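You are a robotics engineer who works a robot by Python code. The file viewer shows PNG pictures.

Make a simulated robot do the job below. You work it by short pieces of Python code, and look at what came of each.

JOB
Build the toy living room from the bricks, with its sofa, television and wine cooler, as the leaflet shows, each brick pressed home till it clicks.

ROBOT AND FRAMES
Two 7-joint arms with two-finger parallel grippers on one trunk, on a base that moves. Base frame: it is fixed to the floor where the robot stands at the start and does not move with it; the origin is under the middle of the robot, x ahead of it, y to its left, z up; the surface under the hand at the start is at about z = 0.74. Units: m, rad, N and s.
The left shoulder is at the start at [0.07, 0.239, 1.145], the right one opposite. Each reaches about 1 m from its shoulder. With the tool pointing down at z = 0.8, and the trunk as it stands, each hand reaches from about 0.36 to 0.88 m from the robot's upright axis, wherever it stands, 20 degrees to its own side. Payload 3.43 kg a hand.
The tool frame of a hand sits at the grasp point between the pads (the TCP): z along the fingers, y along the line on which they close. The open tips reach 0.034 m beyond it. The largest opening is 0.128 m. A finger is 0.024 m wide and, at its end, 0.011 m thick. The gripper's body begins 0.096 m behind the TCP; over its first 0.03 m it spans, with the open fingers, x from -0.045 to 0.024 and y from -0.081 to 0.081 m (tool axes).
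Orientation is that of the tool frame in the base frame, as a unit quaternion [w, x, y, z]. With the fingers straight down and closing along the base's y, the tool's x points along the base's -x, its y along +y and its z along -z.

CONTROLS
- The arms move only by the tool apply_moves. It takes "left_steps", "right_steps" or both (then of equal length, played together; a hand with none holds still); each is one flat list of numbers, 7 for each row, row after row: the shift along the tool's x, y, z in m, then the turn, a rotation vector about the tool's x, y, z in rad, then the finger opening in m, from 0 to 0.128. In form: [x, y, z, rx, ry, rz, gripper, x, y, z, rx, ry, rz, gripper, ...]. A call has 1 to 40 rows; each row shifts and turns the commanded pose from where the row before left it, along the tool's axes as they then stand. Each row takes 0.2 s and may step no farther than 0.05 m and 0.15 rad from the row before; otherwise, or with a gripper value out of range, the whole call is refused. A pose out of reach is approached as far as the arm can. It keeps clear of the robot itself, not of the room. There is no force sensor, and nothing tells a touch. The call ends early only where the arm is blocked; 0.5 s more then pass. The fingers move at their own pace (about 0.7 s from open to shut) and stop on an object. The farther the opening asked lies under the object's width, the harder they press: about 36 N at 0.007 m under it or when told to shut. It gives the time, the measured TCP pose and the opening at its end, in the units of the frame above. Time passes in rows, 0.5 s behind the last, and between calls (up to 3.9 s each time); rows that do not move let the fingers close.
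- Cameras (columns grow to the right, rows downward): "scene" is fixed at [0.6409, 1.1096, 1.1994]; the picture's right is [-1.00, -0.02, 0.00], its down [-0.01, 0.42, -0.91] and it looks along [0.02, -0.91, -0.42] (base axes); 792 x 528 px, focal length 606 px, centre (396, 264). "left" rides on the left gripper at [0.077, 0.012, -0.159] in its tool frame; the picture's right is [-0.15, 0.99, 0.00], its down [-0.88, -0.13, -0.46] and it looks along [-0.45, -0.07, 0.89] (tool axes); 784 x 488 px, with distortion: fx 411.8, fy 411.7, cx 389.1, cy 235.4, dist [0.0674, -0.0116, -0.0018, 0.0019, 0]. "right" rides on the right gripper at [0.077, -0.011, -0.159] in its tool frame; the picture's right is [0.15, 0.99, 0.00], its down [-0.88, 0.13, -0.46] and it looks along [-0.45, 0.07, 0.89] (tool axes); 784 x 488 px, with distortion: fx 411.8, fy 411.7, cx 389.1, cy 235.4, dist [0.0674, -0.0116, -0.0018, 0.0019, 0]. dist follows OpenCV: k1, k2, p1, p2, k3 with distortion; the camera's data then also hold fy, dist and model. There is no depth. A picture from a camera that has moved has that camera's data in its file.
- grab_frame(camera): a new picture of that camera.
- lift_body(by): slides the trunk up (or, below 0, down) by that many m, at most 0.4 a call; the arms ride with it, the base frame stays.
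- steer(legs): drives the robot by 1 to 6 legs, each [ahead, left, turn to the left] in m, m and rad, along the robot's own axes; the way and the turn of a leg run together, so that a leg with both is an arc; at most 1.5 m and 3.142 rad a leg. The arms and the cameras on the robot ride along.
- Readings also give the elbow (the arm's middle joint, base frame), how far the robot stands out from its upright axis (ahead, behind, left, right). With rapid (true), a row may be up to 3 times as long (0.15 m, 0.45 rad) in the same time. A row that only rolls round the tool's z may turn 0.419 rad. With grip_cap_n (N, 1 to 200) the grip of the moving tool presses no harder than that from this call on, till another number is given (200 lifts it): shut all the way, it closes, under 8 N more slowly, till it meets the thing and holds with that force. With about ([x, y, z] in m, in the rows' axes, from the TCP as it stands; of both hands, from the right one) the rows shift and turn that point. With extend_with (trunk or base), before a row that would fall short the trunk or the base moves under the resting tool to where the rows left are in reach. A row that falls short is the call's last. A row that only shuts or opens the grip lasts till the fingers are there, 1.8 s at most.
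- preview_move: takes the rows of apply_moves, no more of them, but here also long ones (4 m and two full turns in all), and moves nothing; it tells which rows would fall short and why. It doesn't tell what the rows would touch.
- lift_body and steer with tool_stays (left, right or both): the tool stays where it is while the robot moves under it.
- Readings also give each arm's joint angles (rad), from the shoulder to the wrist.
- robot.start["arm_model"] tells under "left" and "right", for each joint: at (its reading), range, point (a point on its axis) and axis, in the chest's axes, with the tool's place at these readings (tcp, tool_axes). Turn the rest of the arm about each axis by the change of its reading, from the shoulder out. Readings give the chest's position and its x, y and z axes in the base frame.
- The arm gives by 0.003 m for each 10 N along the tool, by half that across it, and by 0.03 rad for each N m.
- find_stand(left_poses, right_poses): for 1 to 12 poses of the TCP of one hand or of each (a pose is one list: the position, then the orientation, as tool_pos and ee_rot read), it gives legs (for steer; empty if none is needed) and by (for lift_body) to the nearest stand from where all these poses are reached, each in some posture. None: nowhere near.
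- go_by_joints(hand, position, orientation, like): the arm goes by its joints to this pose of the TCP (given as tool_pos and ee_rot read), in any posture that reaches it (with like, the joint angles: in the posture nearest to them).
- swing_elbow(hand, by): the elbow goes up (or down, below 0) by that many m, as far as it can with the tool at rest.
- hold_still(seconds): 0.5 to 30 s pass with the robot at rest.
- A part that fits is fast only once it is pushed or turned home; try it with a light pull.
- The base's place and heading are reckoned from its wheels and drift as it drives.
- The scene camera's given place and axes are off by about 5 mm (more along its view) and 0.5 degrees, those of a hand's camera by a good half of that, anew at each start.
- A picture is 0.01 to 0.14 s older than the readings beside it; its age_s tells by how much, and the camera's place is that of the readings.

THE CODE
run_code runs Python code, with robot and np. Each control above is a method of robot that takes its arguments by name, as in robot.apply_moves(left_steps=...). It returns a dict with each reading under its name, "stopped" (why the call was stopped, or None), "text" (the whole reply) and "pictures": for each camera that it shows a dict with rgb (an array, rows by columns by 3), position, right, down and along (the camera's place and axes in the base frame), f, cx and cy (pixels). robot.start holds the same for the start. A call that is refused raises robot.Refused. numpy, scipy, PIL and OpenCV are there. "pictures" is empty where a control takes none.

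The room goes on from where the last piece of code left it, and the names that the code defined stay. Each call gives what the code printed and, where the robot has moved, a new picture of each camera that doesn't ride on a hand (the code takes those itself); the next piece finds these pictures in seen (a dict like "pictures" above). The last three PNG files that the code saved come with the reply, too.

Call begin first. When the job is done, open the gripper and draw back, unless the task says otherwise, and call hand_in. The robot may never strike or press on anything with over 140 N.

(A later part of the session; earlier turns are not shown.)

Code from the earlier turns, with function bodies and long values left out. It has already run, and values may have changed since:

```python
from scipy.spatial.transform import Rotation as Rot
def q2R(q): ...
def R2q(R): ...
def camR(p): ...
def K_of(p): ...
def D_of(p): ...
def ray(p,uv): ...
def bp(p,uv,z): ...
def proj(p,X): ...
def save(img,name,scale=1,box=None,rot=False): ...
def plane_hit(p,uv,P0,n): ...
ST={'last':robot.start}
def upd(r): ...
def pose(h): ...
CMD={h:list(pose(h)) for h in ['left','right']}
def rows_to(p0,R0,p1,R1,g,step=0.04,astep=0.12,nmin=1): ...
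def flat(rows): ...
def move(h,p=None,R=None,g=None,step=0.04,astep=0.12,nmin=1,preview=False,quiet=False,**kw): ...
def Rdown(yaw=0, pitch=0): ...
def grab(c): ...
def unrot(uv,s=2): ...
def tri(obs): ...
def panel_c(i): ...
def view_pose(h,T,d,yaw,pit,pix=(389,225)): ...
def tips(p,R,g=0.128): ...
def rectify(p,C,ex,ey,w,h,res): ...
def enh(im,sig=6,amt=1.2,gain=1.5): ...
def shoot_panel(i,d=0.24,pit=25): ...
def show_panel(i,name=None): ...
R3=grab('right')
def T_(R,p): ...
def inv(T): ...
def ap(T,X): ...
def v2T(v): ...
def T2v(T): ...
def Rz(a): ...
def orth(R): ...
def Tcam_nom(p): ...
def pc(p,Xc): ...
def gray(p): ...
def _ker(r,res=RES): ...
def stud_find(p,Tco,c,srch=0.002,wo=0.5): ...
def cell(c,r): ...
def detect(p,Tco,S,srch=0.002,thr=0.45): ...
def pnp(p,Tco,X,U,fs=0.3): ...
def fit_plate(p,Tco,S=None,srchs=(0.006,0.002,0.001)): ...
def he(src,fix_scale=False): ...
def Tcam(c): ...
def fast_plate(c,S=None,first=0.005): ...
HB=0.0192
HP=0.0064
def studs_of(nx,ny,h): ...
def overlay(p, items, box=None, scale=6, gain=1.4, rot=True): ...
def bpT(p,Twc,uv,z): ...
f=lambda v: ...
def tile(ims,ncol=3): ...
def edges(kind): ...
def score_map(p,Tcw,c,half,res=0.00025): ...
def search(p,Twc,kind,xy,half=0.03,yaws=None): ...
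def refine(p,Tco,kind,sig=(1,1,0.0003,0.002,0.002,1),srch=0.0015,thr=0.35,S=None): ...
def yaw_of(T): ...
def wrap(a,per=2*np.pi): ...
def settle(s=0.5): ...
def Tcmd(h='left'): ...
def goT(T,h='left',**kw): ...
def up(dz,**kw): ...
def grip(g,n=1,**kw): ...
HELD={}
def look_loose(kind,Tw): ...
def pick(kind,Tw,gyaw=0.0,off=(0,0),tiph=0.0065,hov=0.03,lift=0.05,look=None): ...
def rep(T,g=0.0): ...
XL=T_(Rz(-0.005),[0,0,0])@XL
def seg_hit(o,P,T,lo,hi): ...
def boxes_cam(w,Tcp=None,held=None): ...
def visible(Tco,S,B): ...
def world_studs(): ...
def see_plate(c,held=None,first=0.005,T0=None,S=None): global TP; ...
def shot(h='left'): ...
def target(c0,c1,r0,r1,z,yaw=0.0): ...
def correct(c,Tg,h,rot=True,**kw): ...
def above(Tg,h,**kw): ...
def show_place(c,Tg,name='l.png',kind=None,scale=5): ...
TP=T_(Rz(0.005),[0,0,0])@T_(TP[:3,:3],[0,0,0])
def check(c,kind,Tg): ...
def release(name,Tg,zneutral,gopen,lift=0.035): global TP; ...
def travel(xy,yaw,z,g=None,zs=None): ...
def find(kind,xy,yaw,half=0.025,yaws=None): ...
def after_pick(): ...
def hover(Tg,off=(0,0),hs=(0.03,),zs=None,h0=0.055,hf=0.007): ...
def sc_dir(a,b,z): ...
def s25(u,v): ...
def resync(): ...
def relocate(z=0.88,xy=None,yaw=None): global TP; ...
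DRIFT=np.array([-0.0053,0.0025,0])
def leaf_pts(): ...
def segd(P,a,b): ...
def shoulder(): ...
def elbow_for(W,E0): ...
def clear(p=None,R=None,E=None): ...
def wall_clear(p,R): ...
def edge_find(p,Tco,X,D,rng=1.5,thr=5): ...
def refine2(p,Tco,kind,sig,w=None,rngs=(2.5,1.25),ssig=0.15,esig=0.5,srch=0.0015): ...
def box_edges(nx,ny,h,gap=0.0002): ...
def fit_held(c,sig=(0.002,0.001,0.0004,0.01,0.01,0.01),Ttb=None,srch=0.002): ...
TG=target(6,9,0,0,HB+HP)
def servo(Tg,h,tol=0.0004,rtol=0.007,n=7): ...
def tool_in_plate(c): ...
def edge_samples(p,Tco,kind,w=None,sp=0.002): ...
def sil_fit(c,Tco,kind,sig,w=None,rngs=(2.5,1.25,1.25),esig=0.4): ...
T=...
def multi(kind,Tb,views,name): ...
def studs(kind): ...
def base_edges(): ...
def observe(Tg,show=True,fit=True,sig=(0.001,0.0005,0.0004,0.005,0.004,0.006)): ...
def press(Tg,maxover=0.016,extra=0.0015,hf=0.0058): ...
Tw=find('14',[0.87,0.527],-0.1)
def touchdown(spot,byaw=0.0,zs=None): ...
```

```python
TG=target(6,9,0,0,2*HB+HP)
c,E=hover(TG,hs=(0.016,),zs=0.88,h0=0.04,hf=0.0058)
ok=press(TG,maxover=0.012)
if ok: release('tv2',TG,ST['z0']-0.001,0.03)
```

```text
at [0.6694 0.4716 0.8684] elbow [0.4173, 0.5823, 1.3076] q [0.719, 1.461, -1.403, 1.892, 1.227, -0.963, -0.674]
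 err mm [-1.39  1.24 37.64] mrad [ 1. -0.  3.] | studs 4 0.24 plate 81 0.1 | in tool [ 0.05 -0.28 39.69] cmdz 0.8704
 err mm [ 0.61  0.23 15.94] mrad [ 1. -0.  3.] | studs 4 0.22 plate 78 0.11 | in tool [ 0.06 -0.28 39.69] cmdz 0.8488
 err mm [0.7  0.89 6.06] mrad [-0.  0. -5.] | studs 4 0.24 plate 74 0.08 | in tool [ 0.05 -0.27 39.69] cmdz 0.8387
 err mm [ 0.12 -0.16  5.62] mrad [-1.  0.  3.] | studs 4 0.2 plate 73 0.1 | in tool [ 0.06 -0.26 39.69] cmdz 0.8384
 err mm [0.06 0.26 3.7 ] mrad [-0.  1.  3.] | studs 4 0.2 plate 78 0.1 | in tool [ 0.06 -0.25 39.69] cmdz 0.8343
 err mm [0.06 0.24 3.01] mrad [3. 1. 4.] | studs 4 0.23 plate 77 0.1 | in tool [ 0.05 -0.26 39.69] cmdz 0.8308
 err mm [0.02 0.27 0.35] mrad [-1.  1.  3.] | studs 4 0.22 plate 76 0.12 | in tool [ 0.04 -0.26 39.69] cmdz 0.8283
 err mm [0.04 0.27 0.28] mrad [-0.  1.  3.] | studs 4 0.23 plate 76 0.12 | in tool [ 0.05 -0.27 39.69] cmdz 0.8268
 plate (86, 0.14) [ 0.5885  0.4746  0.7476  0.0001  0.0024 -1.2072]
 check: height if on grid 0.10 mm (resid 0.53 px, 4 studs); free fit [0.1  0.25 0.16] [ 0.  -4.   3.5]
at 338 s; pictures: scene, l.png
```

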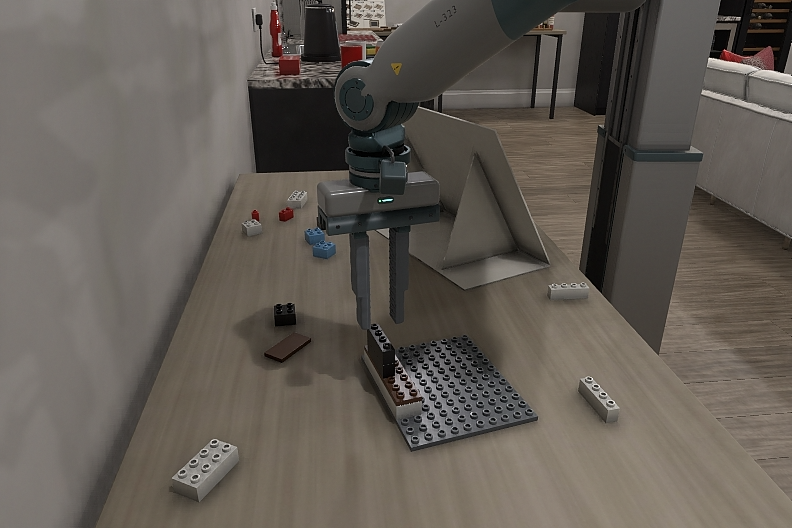

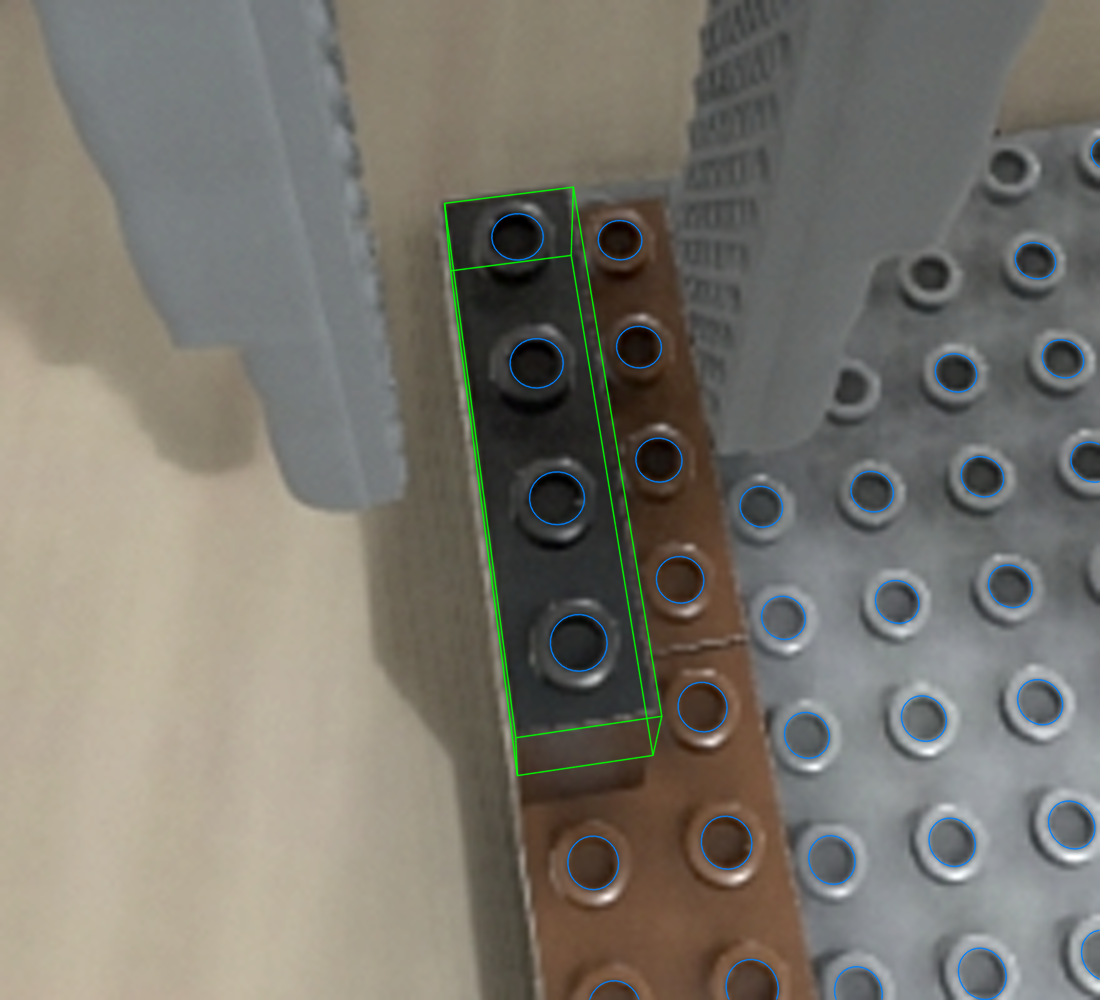

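```python
for nm,uv in dict(round=(592,327),w22=(524,312),r12=(580,386),w24d=(680,425),br=(708,545),k22b=(496,457),b1=(425,416),b2=(340,424)).items():
    X=bp(R3,unrot(uv,1.5),0.761)+DRIFT; print(nm,X.round(3))
travel([0.85,0.12],-0.2,0.88,g=0.06,zs=0.90); print(clear())
for y in (0.14,-0.2,-0.5):
    p=np.array([0.96,-0.12,0.78]); print(y,clear(p,Rdown(y)),wall_clear(p,Rdown(y)),move('left',p,Rdown(y),preview=True)[:100])
save(shot()['rgb'],'l.png',1.5,rot=True)
```

```text
round [ 0.964 -0.116  0.761]
w22 [ 0.957 -0.046  0.761]
r12 [ 0.899 -0.128  0.761]
w24d [ 0.893 -0.227  0.761]
br [ 0.798 -0.279  0.761]
k22b [ 0.808 -0.083  0.761]
b1 [ 0.822 -0.005  0.761]
b2 [0.789 0.063 0.761]
 at [0.8534 0.1203 0.879 ] elbow [0.6573, 0.3963, 1.1587] q [0.939, 0.651, -1.332, 1.744, 1.056, -1.499, 0.846]
({'up': 0.177, 'fore': 0.217, 'wrist': 0.202, 'body': 0.188, 'cam': 0.167, 'fing': 0.219}, array([0.66, 0.4 , 1.16]))
0.14 ({'up': 0.11, 'fore': 0.125, 'wrist': 0.181, 'body': 0.227, 'cam': 0.126, 'fing': 0.198}, array([0.73, 0.08, 1.14])) (0.036, 0.028) every row is in reach
-0.2 ({'up': 0.11, 'fore': 0.125, 'wrist': 0.181, 'body': 0.207, 'cam': 0.142, 'fing': 0.198}, array([0.73, 0.08, 1.14])) (0.031, 0.028) every row is in reach
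-0.5 ({'up': 0.11, 'fore': 0.125, 'wrist': 0.181, 'body': 0.187, 'cam': 0.164, 'fing': 0.198}, array([0.73, 0.08, 1.14])) (0.018, 0.028) every row is in reach
at 344 s; pictures: scene, l.png
```

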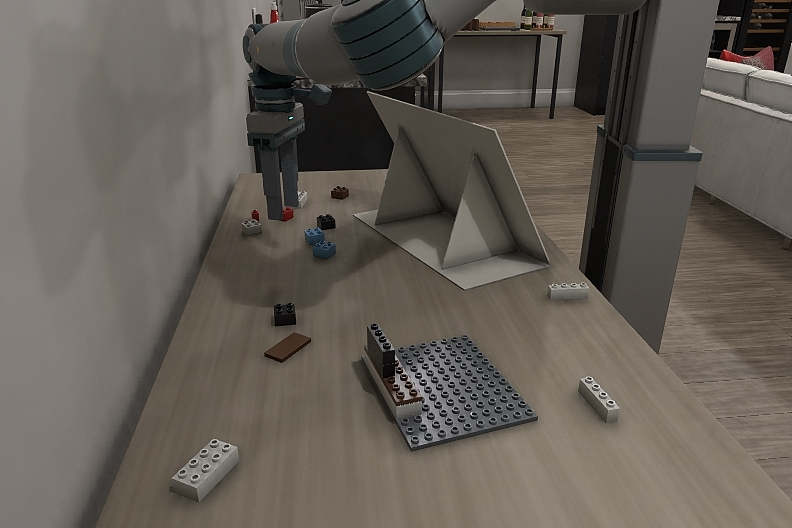

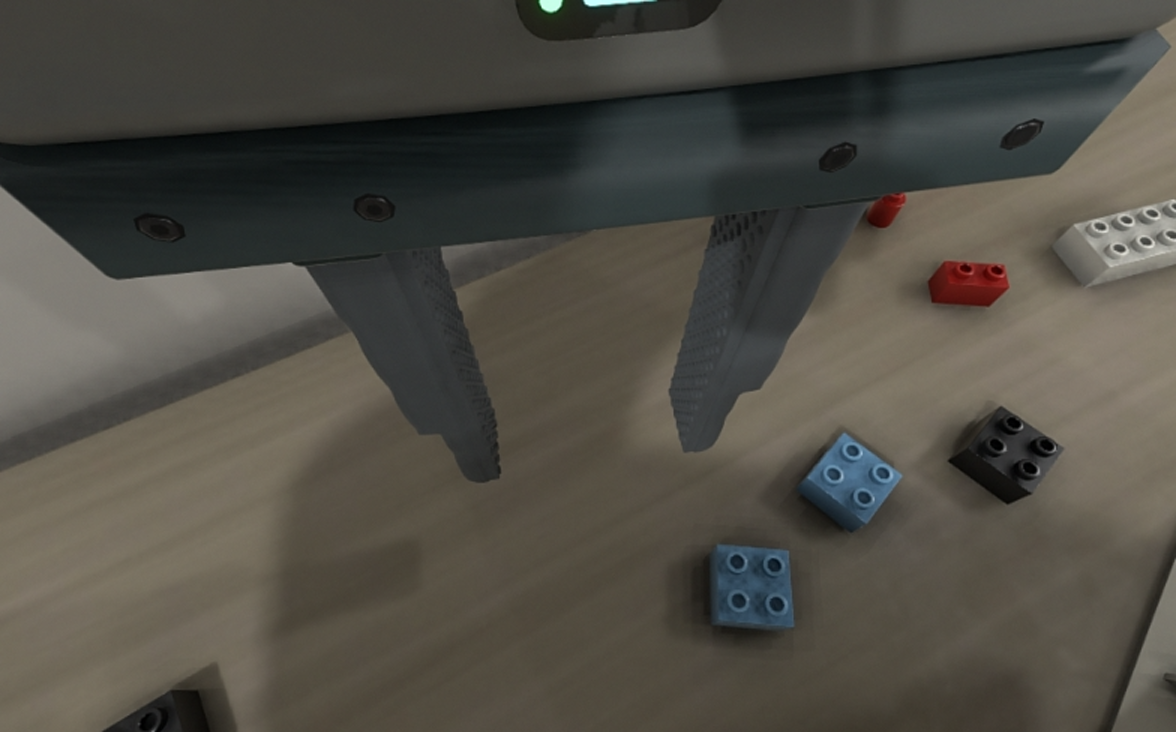

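```python
r=upd(robot.swing_elbow(hand='left',by=0.12)); print(r['stopped'],clear())
travel([0.93,-0.06],0.0,0.87,g=0.042,zs=0.87); print(clear())
travel([0.958,-0.115],0.0,0.83,zs=0.86); print(clear())
Tw=find('11',[0.964,-0.116],0.0,half=0.012,yaws=[0.0])
```

```text
None ({'up': 0.24, 'fore': 0.221, 'wrist': 0.202, 'body': 0.188, 'cam': 0.167, 'fing': 0.219}, array([0.72, 0.39, 1.27]))
 at [ 0.9336 -0.0616  0.8667] elbow [0.7701, 0.2084, 1.2388] q [1.288, 0.183, -1.843, 1.253, 1.389, -1.183, 1.143]
({'up': 0.212, 'fore': 0.194, 'wrist': 0.177, 'body': 0.186, 'cam': 0.128, 'fing': 0.192}, array([0.77, 0.21, 1.24]))
 at [ 0.9629 -0.1144  0.8274] elbow [0.7641, 0.126, 1.2056] q [1.211, -0.014, -1.826, 0.897, 1.426, -1.157, 0.988]
({'up': 0.178, 'fore': 0.179, 'wrist': 0.185, 'body': 0.214, 'cam': 0.125, 'fing': 0.207}, array([0.76, 0.13, 1.21]))
 found 11 [ 0.9688 -0.1134  0.7405 -0.      0.      0.    ] score 1.08 1 0.0
at 349 s; pictures: scene, f.png
```

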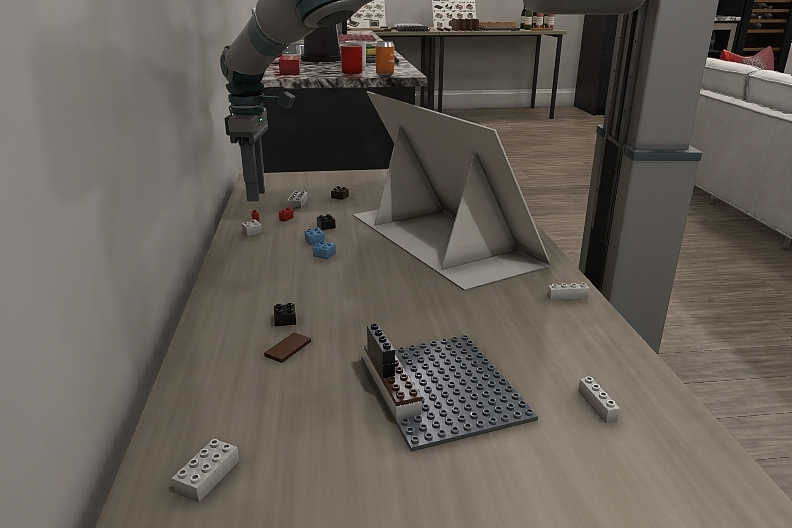

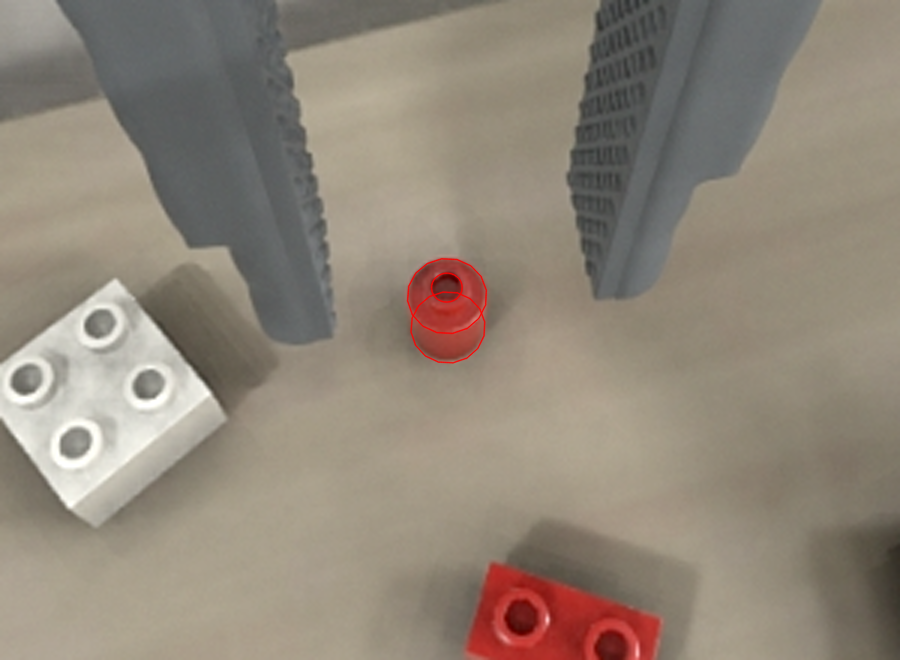

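```python
print(move('left',[*Tw[:2,3],0.779],preview=True))
pick('11',Tw,lift=0.06); after_pick()
travel([0.86,0.1],0.0,0.87,zs=0.86); print(clear())
```

```text
every row is in reach
 tool in brick [-5.8 -1.6 53.5] yaw 0.1107 1 0.0
 tool in brick [-1.1 -0.1 31.9] yaw 0.1034 1 0.0
 tool in brick [0.7 0.3 9.5] yaw 0.1017 1 0.0
 tool in brick [-0.3 -0.6  7.8] 1
 width 0.0143 0.0143
 held (array([-0.52, -0.01, 41.2 ]), array([-0.,  0., -0.])) 1 [0.] [0.37]
 held (array([-0.33, -0.  , 41.2 ]), array([0., 0., 0.])) 0 [9.] []
 at [0.8615 0.1002 0.868 ] elbow [0.7226, 0.3707, 1.2575] q [1.309, 0.579, -1.906, 1.684, 1.272, -1.131, 1.206]
({'up': 0.231, 'fore': 0.215, 'wrist': 0.199, 'body': 0.195, 'cam': 0.15, 'fing': 0.215}, array([0.72, 0.37, 1.26]))
at 361 s; pictures: scene, h.png
```

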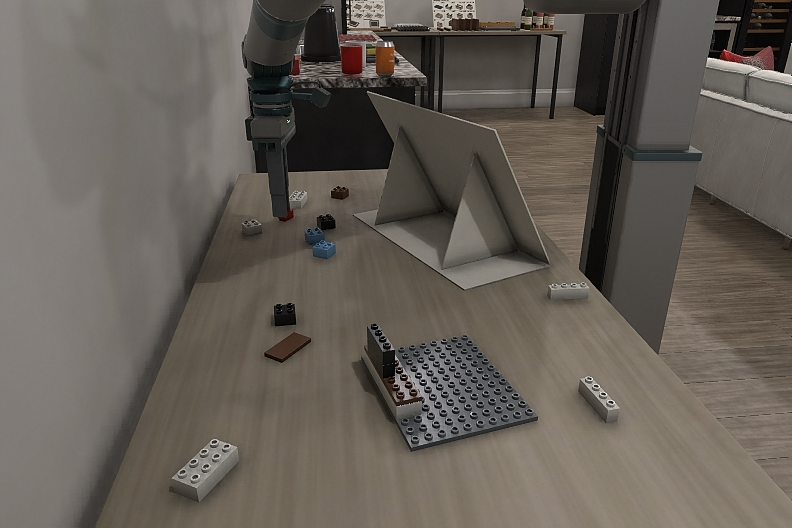

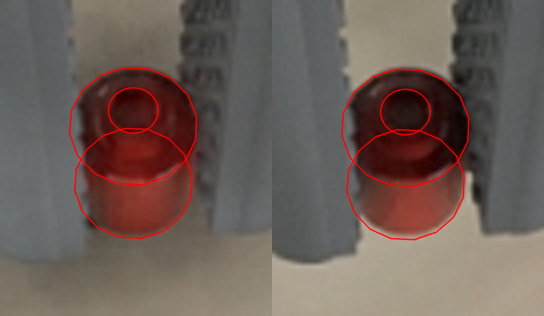

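```python
travel([0.76,0.4],-0.6,0.88,zs=0.87)
touchdown((0.0,0.122),zs=0.88)
cT=HELD['cT']; zz=(XL@cT['Tcp']@T_(np.eye(3),[0.0,0.122,-HP]))[2,3]; print(zz)
up(0.03,quiet=True); c=shot()
Tq=T_(Rdown(0).T,[0,-0.0002,zz]); sig=(0.003,0.0003,0.00003,0.0005,0.0005,1e-4)
for cc in (cT,c):
    T,n,s,sh=sil_fit(cc,inv(XL)@Tq,'11',sig,None); print(rep(XL@T),n,s,sh)
    T2,n,e,sc=refine(cc,T,'11',sig=sig,thr=0.1); print(' studs',rep(XL@T2),sc.round(2))
save(np.hstack([overlay(c,[(T,edges('11'),studs('11'),(0,255,0))],[360,160,425,245],10,2.2),overlay(c,[(T,[],[],(255,0,0))],[360,160,425,245],10,2.2)]),'h.png')
```

```text
at [0.7595 0.4022 0.8793] elbow [0.5331, 0.5514, 1.3172] q [1.395, 1.213, -2.063, 1.826, 1.302, -0.962, 0.11]
 at [0.7045 0.519  0.7937] elbow [0.497, 0.5608, 1.2975] q [1.204, 1.276, -2.112, 1.545, 1.431, -0.681, -0.838]
 err mm [ 0.48  2.55 13.01] mrad [0. 2. 3.] | studs 0 0.0 plate 77 0.1 | in tool [-0.33 -0.   41.2 ] cmdz 0.7947
 err mm [-0.81 -0.8   3.4 ] mrad [0. 2. 2.] | studs 0 0.0 plate 76 0.09 | in tool [-0.33 -0.   41.2 ] cmdz 0.7847
 err mm [-1.04 -0.6  -0.8 ] mrad [-0.  3.  3.] | studs 0 0.0 plate 67 0.09 | in tool [-0.33 -0.   41.2 ] cmdz 0.7785
 err mm [-1.03 -0.58 -0.79] mrad [-1.  4.  3.] | studs 0 0.0 plate 67 0.1 | in tool [-0.33 -0.   41.2 ] cmdz 0.777
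 silh  (array([-0.06, -0.01, 40.41]), array([-0.7, -4.1,  0. ])) 6 0.4 0.71
 studs (array([-0.28, -0.29, 40.41]), array([-0.8, -4.1,  0. ])) [0.02] [0.67]
0.040401960078797726
(array([-0.27, -0.28, 40.4 ]), array([ 0., -0., -0.])) 12 0.36 0.41
 studs (array([-0.19, -0.32, 40.4 ]), array([ 0., -0., -0.])) [0.67]
(array([-0.32, -0.18, 40.4 ]), array([ 0., -0.,  0.])) 12 0.12 0.31
 studs (array([-0.19, -0.26, 40.4 ]), array([ 0., -0., -0.])) [0.58]
at 373 s; pictures: scene, h.png
```

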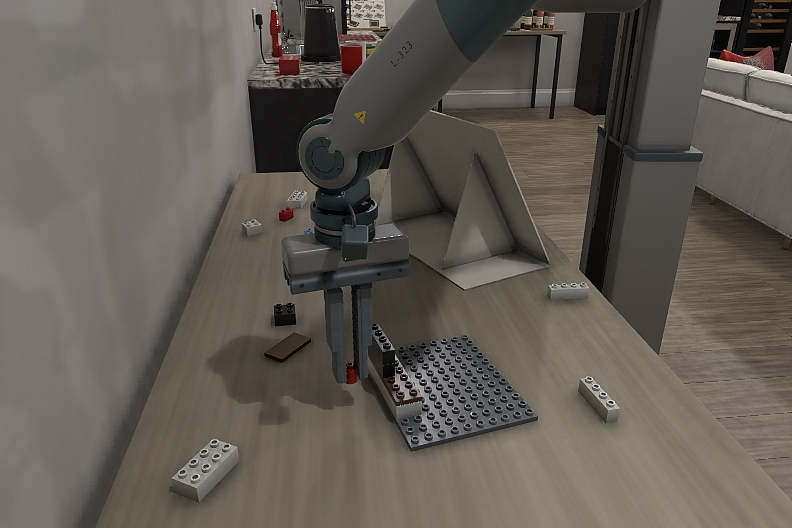

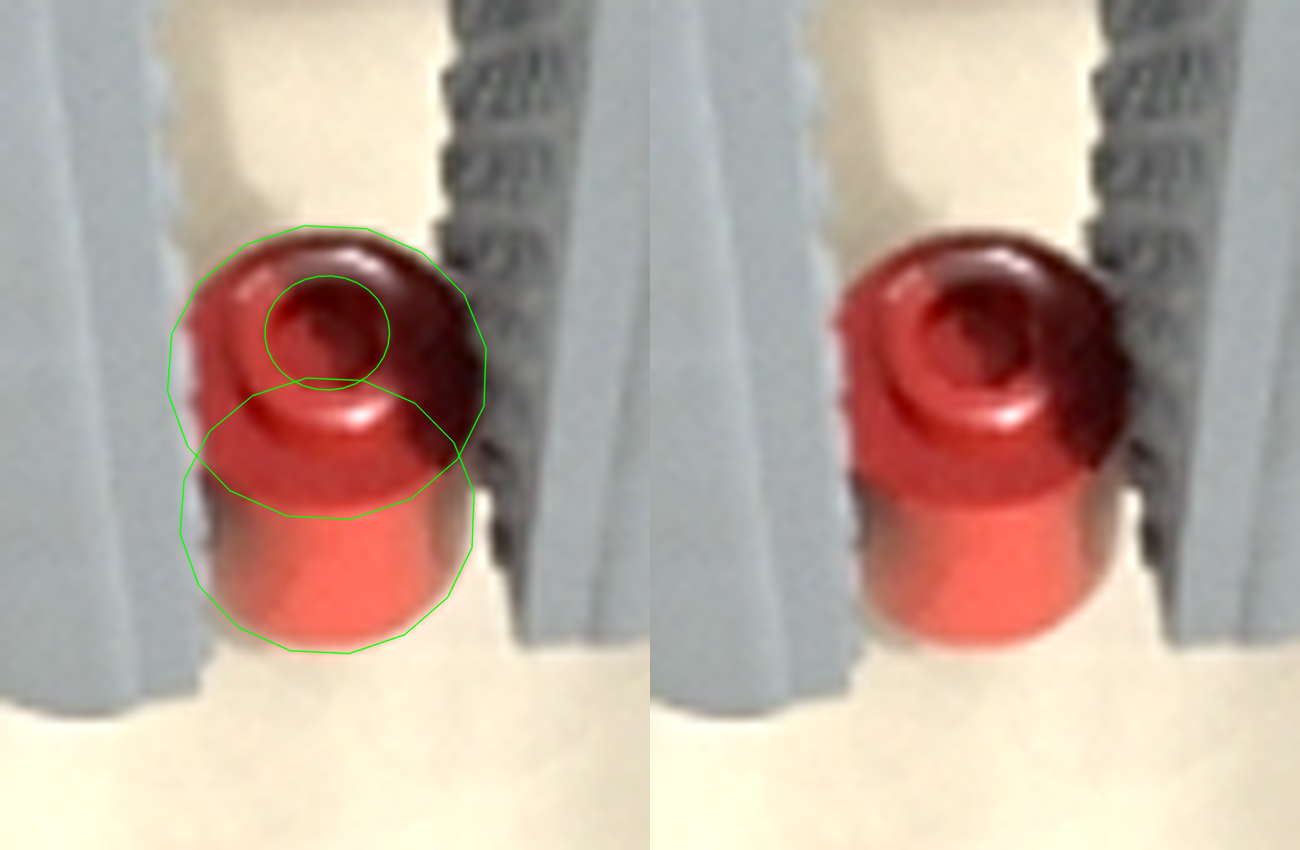

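```python
HELD['Ttb']=T_(Rdown(0).T,[-0.00015,-0.00022,0.0404])
TG=target(3,3,0,0,HB+HP)
c,E=hover(TG,hs=(0.016,),zs=0.87,h0=0.04,hf=0.0058)
ok=press(TG,maxover=0.008,extra=0.002)
```

```text
at [0.6446 0.541  0.8512] elbow [0.4135, 0.5849, 1.3338] q [1.227, 1.499, -2.039, 1.745, 1.356, -0.784, -0.866]
 err mm [-0.55  1.97 39.12] mrad [-1.  4.  1.] | studs 1 0.0 plate 70 0.08 | in tool [-0.22 -0.27 40.4 ] cmdz 0.8519
 err mm [-0.6  -0.32 15.83] mrad [-1.  4.  1.] | studs 1 0.0 plate 64 0.07 | in tool [-0.21 -0.29 40.4 ] cmdz 0.8288
 err mm [ 0.2  -0.35  6.27] mrad [ 4. -7.  1.] | studs 1 0.0 plate 63 0.06 | in tool [-0.2  -0.25 40.4 ] cmdz 0.8188
 err mm [0.23 0.49 5.36] mrad [-2.  5.  1.] | studs 1 0.0 plate 59 0.07 | in tool [-0.21 -0.26 40.4 ] cmdz 0.8176
 err mm [-0.09  0.35  6.91] mrad [ 2. -6.  2.] | studs 1 0.0 plate 64 0.07 | in tool [-0.19 -0.28 40.4 ] cmdz 0.8194
 err mm [ 0.73 -0.01  4.47] mrad [ 3. -4.  1.] | studs 1 0.0 plate 63 0.06 | in tool [-0.2  -0.25 40.4 ] cmdz 0.814
 not engaged, again
 err mm [ 0.31 -0.47  6.74] mrad [ 1. -6.  1.] | studs 1 0.0 plate 63 0.06 | in tool [-0.2  -0.26 40.4 ] cmdz 0.8193
 err mm [0.5  0.22 4.89] mrad [ 3.  2. -7.] | studs 1 0.0 plate 63 0.07 | in tool [-0.2  -0.23 40.4 ] cmdz 0.8176
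 err mm [-0.69  0.52  7.11] mrad [-6.  5.  1.] | studs 1 0.0 plate 65 0.08 | in tool [-0.21 -0.23 40.4 ] cmdz 0.8198
 err mm [ 0.05 -1.11  6.13] mrad [-2. -6.  1.] | studs 1 0.0 plate 63 0.06 | in tool [-0.2  -0.29 40.4 ] cmdz 0.8185
 err mm [0.14 0.53 5.57] mrad [-0.  2.  1.] | studs 1 0.0 plate 65 0.08 | in tool [-0.19 -0.28 40.4 ] cmdz 0.8182
 err mm [-0.42 -0.49  6.88] mrad [0. 2. 1.] | studs 1 0.0 plate 63 0.06 | in tool [-0.2  -0.29 40.4 ] cmdz 0.8197
 err mm [ 0.71 -0.02  6.  ] mrad [0. 2. 1.] | studs 1 0.0 plate 65 0.06 | in tool [-0.19 -0.28 40.4 ] cmdz 0.8186
 err mm [-0.51  0.18  6.18] mrad [0. 3. 1.] | studs 1 0.0 plate 59 0.07 | in tool [-0.19 -0.28 40.4 ] cmdz 0.8197
 err mm [-0.01  0.19  3.12] mrad [0. 3. 3.] | studs 1 0.0 plate 61 0.08 | in tool [-0.18 -0.32 40.4 ] cmdz 0.815
 err mm [-0.03  0.15  0.3 ] mrad [1. 3. 3.] | studs 1 0.0 plate 59 0.07 | in tool [-0.19 -0.31 40.4 ] cmdz 0.8115
 err mm [-0.01  0.19  0.19] mrad [0. 4. 3.] | studs 1 0.0 plate 59 0.06 | in tool [-0.18 -0.29 40.4 ] cmdz 0.8095
at 394 s; pictures: scene, l.png
```

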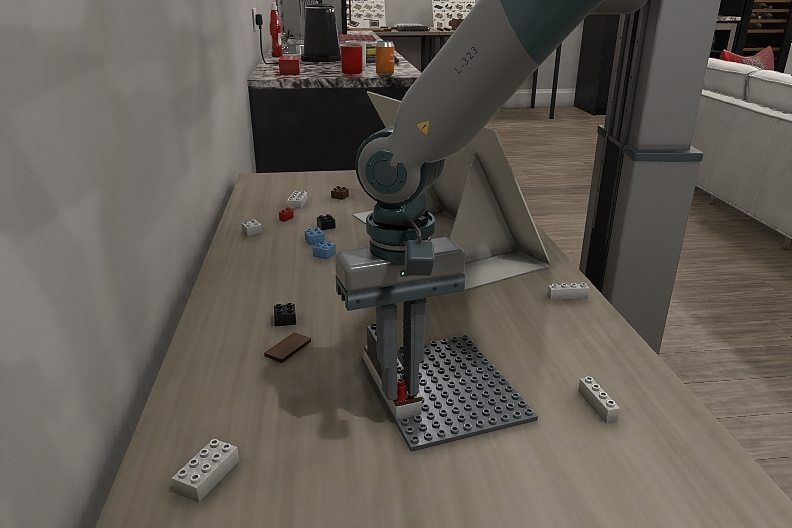

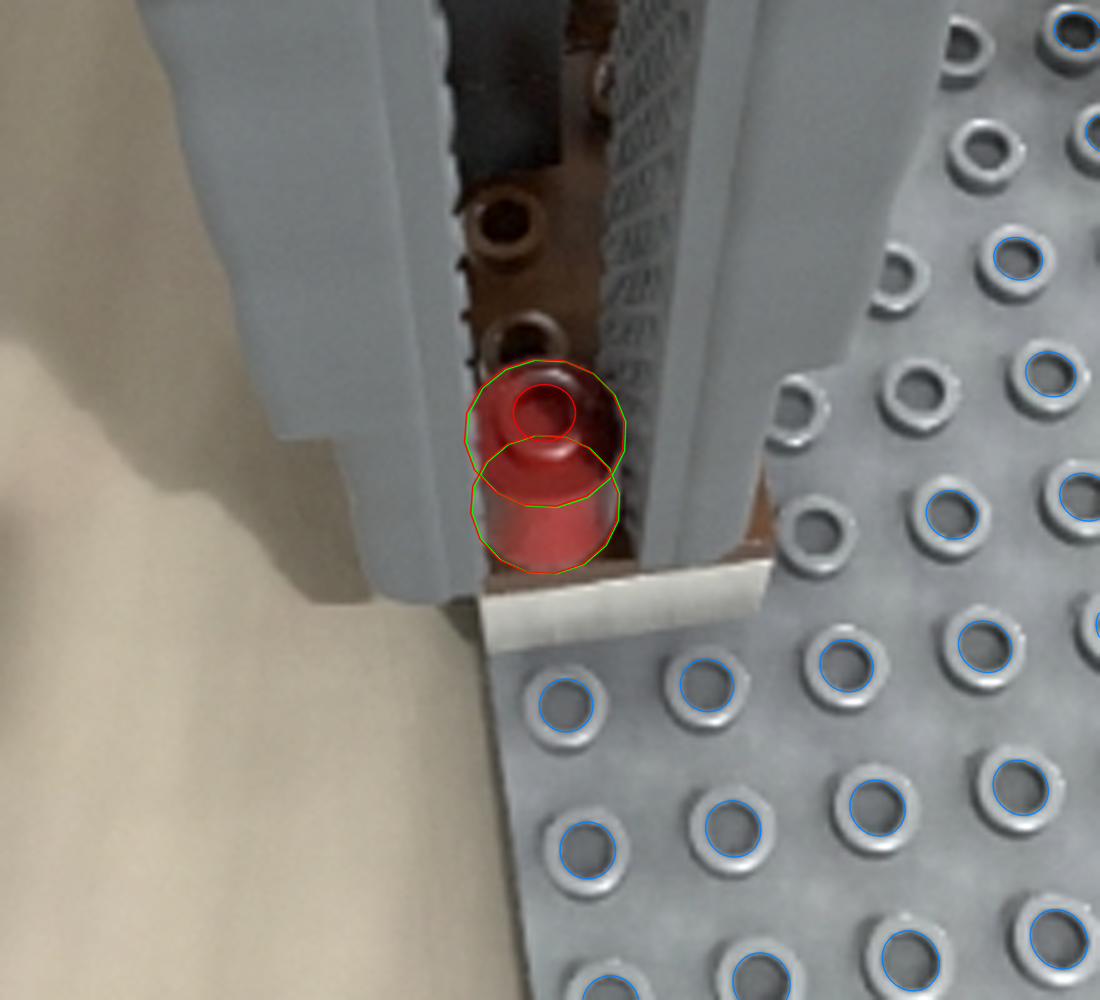

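```python
release('vase',TG,ST['z0']-0.001,0.028)
def correct(c,Tg,h,rot=True,gain=1.0,**kw):
    Tpb=inv(c['Tcp'])@c['Tcb']; want=Tg@T_(np.eye(3),[0,0,h]); Ttb=XL@c['Tcb']
    want[:2,3]=Tpb[:2,3]+gain*(want[:2,3]-Tpb[:2,3])
    rv=Rot.from_matrix(want[:3,:3]@Tpb[:3,:3].T).as_rotvec()*(gain if rot else 0)
    want[:3,:3]=Rot.from_rotvec(rv).as_matrix()@Tpb[:3,:3]
    goT(Tcmd()@Ttb@inv(Tpb)@want@inv(Ttb),quiet=True,**kw); settle()
def servo(Tg,h,tol=0.0004,rtol=0.008,n=7):
    for i in range(n):
        c,E=observe(Tg); v=T2v(E); lat=np.hypot(v[0],v[1])
        if lat<tol and v[2]<h+0.002 and np.abs(v[3:]).max()<rtol: return c,E
        g=0.55 if lat<0.0009 else 0.8
        hh=h
        if np.linalg.norm([g*v[0],g*v[1],v[2]-h])<0.0011: hh=h+0.0013 if v[2]<h+0.0003 else h-0.0007
        correct(c,Tg,hh,rot=np.abs(v[3:]).max()>0.005,gain=g,step=0.012)
    return observe(Tg)
def look_loose(kind,Tw):
    c=shot(); Tw=Tw.copy()
    Tw2,s=search(c,Tcam(c),kind,Tw[:2,3],0.006,yaw_of(Tw)+np.radians(np.arange(-6,6.1,1.5) if kind!='11' else np.zeros(1)))
    Tcb,n,e,sc=refine(c,inv(Tcam(c))@Tw2,kind,sig=(1,1,.0005,.002,.002,1 if kind!='11' else 1e-4))
    return c,Tcb,n,e
travel([0.815,0.315],-0.6,0.84,g=0.06,zs=0.89)
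Tw=find('22',[0.82,0.315],-0.6)
```

```text
plate (71, 0.08) [ 0.5884  0.4747  0.7457 -0.0006  0.0007 -1.2069]
 check: height if on grid 0.01 mm (resid 0.36 px, 1 studs); free fit [0.03 0.2  0.  ] [-0.  0. -0.]
 at [0.8149 0.3143 0.8397] elbow [0.6082, 0.4998, 1.2694] q [1.253, 0.984, -1.936, 1.709, 1.267, -0.983, 0.241]
 found 22 [ 0.821   0.3117  0.7407 -0.0003  0.     -1.351 ] score 0.76 4 0.13
at 402 s; pictures: scene, l.png, f.png
```

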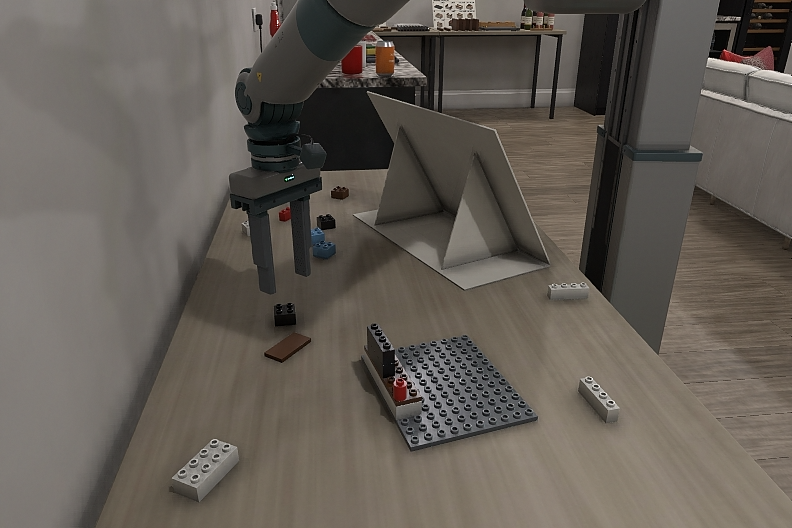

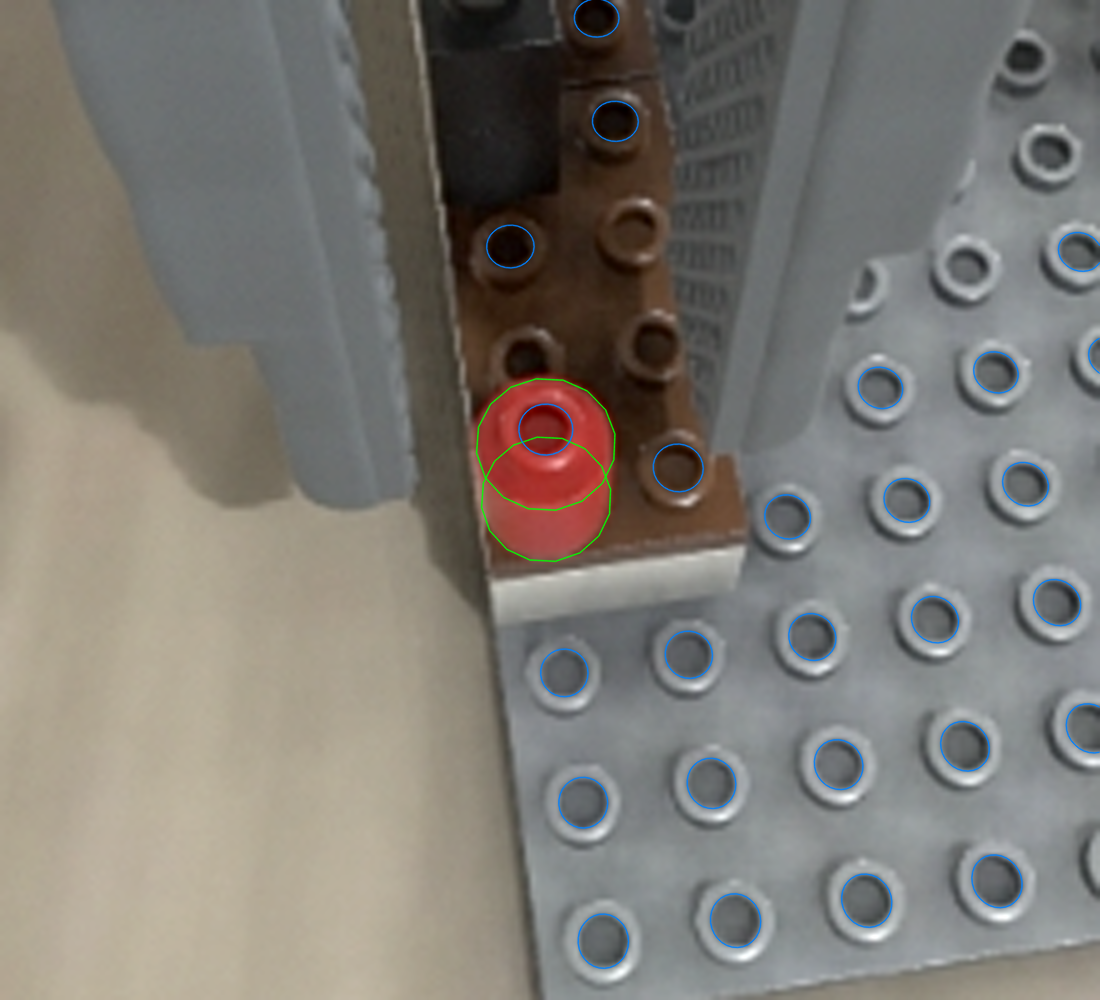

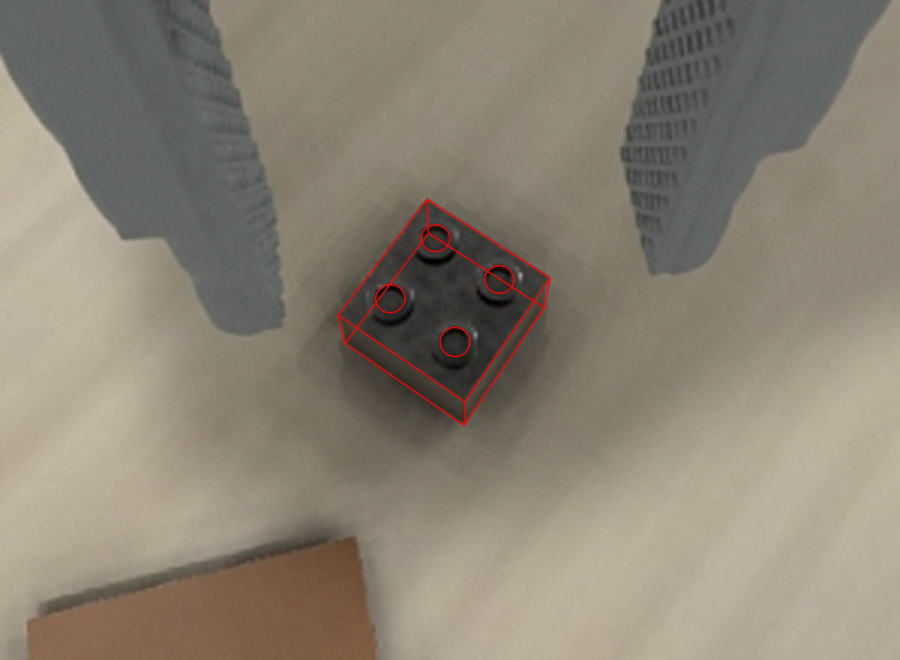

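```python
travel(Tw[:2,3],yaw_of(Tw),0.83,g=0.054,zs=0.83)
pick('22',Tw); after_pick()
touchdown((0.0,0.13),zs=0.85)
TG=target(0,1,2,3,0)
c,E=hover(TG,hs=(0.02,),zs=0.88,h0=0.06,hf=0.0058)
ok=press(TG,maxover=0.012)
```

```text
at [0.8224 0.3114 0.8296] elbow [0.6255, 0.4923, 1.2753] q [1.299, 0.941, -2.026, 1.672, 1.293, -0.929, -0.494]
 tool in brick [ 1.5  0.9 56. ] yaw -0.0015 4 0.1
 tool in brick [ 0.5  0.2 28.9] yaw 0.0014 4 0.08
 tool in brick [-0.5 -0.6 12.8] yaw 0.0003 4 0.13
 tool in brick [-0.3  0.6  6. ] 4
 width 0.0304 0.0304
 held (array([-0.39, -0.17, 39.46]), array([ 1.3, -0.6,  0.6])) 4 [0.27 0.13 0.18 0.06] [0.75 0.77 0.81 0.81]
 held (array([-0.43, -0.18, 39.49]), array([ 0.8, -1.1,  0. ])) 4 [0.25 0.15 0.1  0.03] [0.72 0.76 0.72 0.75]
 at [0.7117 0.522  0.7924] elbow [0.5028, 0.5623, 1.2911] q [1.22, 1.269, -2.122, 1.527, 1.461, -0.682, -0.864]
 err mm [-0.05  0.99 12.11] mrad [-1. -1.  4.] | studs 0 0.0 plate 72 0.08 | in tool [-0.43 -0.18 39.49] cmdz 0.793
 err mm [-0.73  0.69  3.36] mrad [-0. -1.  4.] | studs 0 0.0 plate 66 0.07 | in tool [-0.43 -0.18 39.49] cmdz 0.7839
 err mm [-0.78  0.26 -1.05] mrad [ 1. -2.  3.] | studs 0 0.0 plate 60 0.08 | in tool [-0.43 -0.18 39.49] cmdz 0.7778
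 err mm [-0.76  0.28 -1.04] mrad [ 1. -3.  3.] | studs 0 0.0 plate 60 0.08 | in tool [-0.43 -0.18 39.49] cmdz 0.7763
 silh  (array([ 0.1 , -0.15, 38.46]), array([2. , 2.4, 0.6])) 43 0.18 0.13
 studs (array([ 0.28, -0.33, 38.46]), array([ 1.9,  2.3, -4.6])) [0.16 0.18 0.2  0.07] [0.88 0.75 0.88 0.74]
 at [0.5918 0.5623 0.8436] elbow [0.3743, 0.5902, 1.3398] q [1.194, 1.592, -2.072, 1.77, 1.349, -0.714, -0.93]
 err mm [-0.62  0.8  58.4 ] mrad [-3.  3.  8.] | studs 4 0.16 plate 29 0.06 | in tool [ 0.25 -0.33 38.46] cmdz 0.8444
 err mm [ 0.19 -0.42 19.83] mrad [-4.  3. -0.] | studs 4 0.14 plate 23 0.07 | in tool [ 0.24 -0.34 38.45] cmdz 0.806
 err mm [-0.52  1.44  6.2 ] mrad [ 4.  1. -1.] | studs 4 0.13 plate 21 0.07 | in tool [ 0.25 -0.33 38.45] cmdz 0.792
 err mm [ 0.04 -0.18  5.5 ] mrad [ 4.  1. -0.] | studs 4 0.12 plate 20 0.06 | in tool [ 0.25 -0.33 38.45] cmdz 0.7916
 err mm [ 0.13 -0.01  3.04] mrad [5. 1. 2.] | studs 4 0.13 plate 20 0.07 | in tool [ 0.25 -0.32 38.45] cmdz 0.7876
 err mm [ 0.1  -0.01  1.34] mrad [5. 2. 3.] | studs 4 0.12 plate 21 0.07 | in tool [ 0.27 -0.32 38.46] cmdz 0.7841
 err mm [ 0.09 -0.    0.  ] mrad [4. 2. 2.] | studs 4 0.13 plate 20 0.07 | in tool [ 0.27 -0.34 38.45] cmdz 0.7816
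 err mm [ 0.1  -0.02 -0.05] mrad [3. 1. 3.] | studs 4 0.11 plate 20 0.07 | in tool [ 0.26 -0.32 38.45] cmdz 0.7801
at 433 s; pictures: scene, h.png, l.png
```

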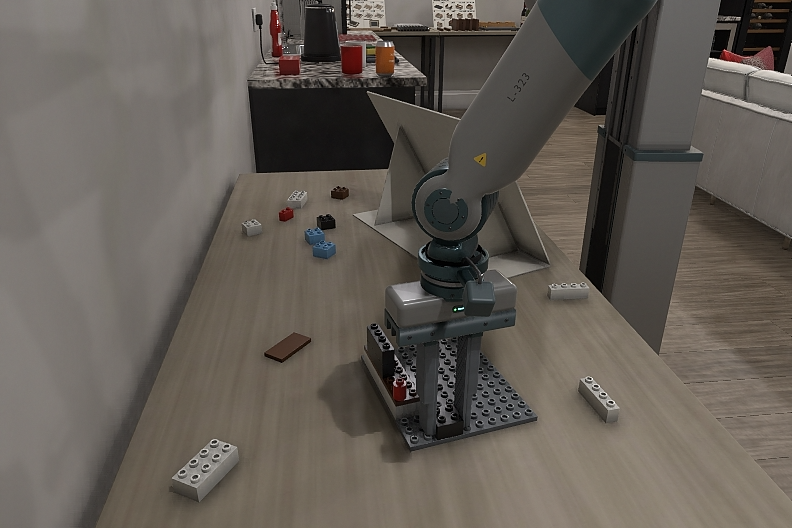

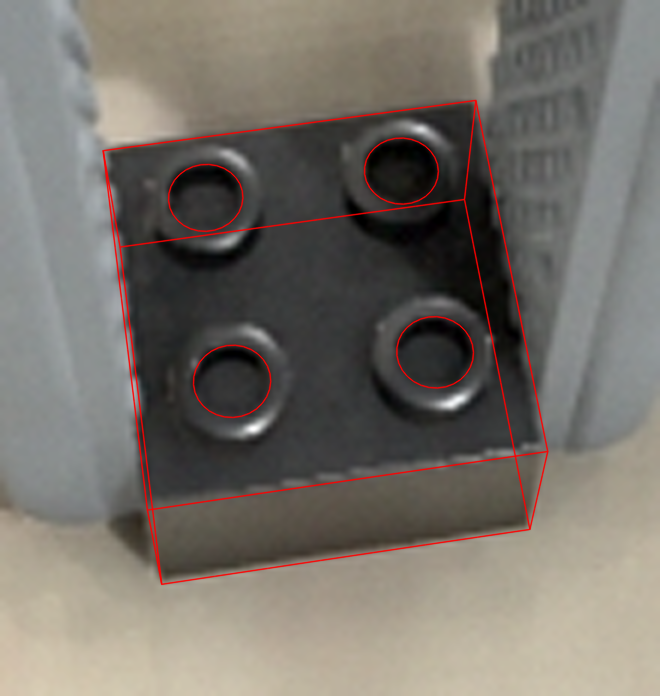

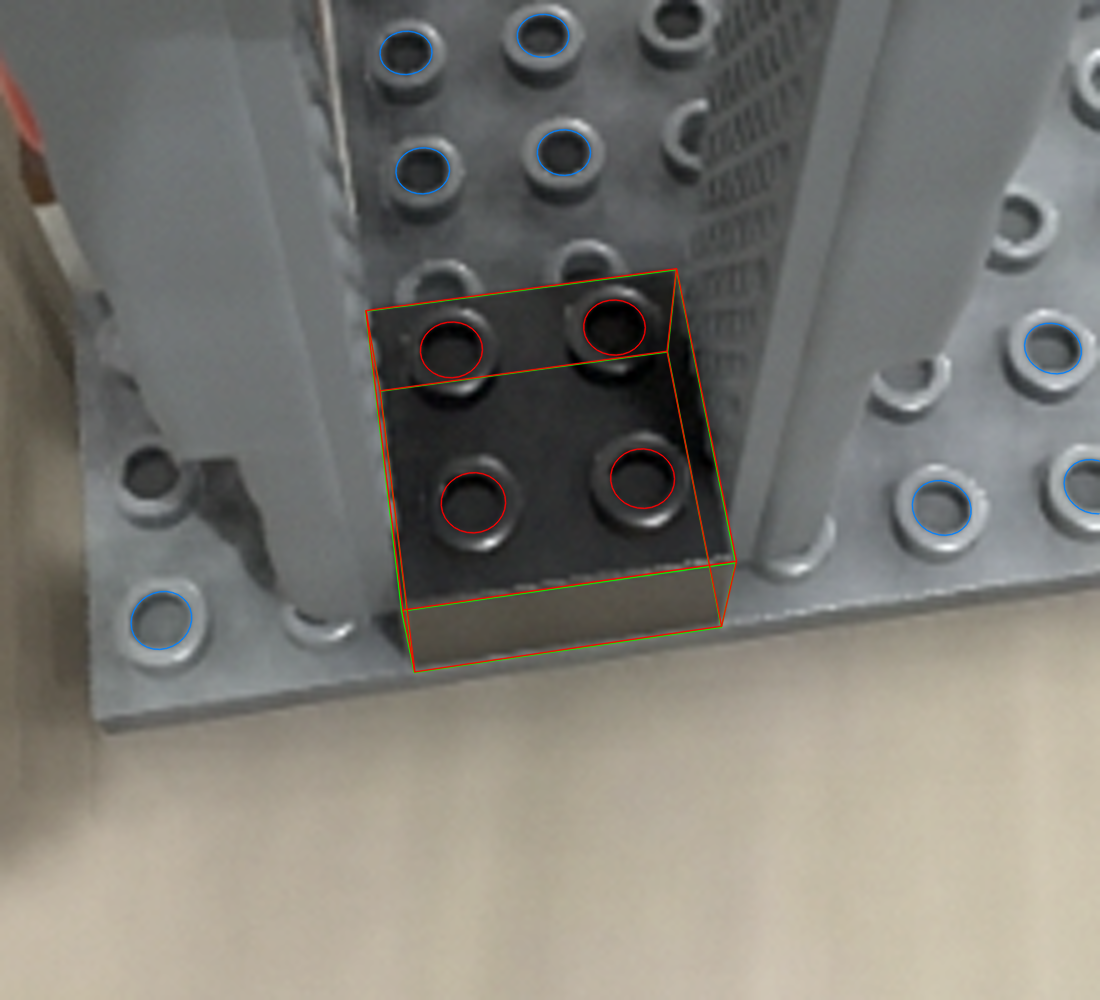

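```python
release('w1',TG,ST['z0']-0.0005,0.044)
travel([0.80,0.2],-0.8,0.88,g=0.054,zs=0.89)
for y in (-0.35,-1.92):
    p=np.array([0.79,0.065,0.78]); print(y,clear(p,Rdown(y)))
travel([0.795,0.07],-0.35,0.84,zs=0.88); print(clear())
Tw=find('22',[0.79,0.065],-0.35,half=0.012)
```

```text
plate (29, 0.08) [ 0.5888  0.4742  0.7468 -0.0011 -0.0038 -1.2039]
 check: height if on grid -0.06 mm (resid 0.16 px, 4 studs); free fit [-0.22  0.02  0.05] [ 1.2  7.5 -1.3]
 at [0.8033 0.1982 0.8775] elbow [0.6513, 0.4634, 1.2638] q [1.274, 0.855, -1.874, 1.901, 1.189, -1.15, 0.356]
-0.35 ({'up': 0.184, 'fore': 0.119, 'wrist': 0.119, 'body': 0.122, 'cam': 0.105, 'fing': 0.131}, array([0.7 , 0.34, 1.18]))
-1.92 ({'up': 0.184, 'fore': 0.119, 'wrist': 0.119, 'body': 0.115, 'cam': 0.224, 'fing': 0.131}, array([0.7 , 0.34, 1.18]))
 at [0.7967 0.0686 0.84  ] elbow [0.7042, 0.3694, 1.2007] q [1.15, 0.581, -1.81, 1.826, 1.08, -1.229, 1.019]
({'up': 0.2, 'fore': 0.137, 'wrist': 0.127, 'body': 0.107, 'cam': 0.099, 'fing': 0.149}, array([0.7 , 0.37, 1.2 ]))
 found 22 [ 0.795   0.0634  0.7415 -0.0001 -0.     -0.4248] score 1.24 4 0.07
at 445 s; pictures: scene, l.png, f.png
```

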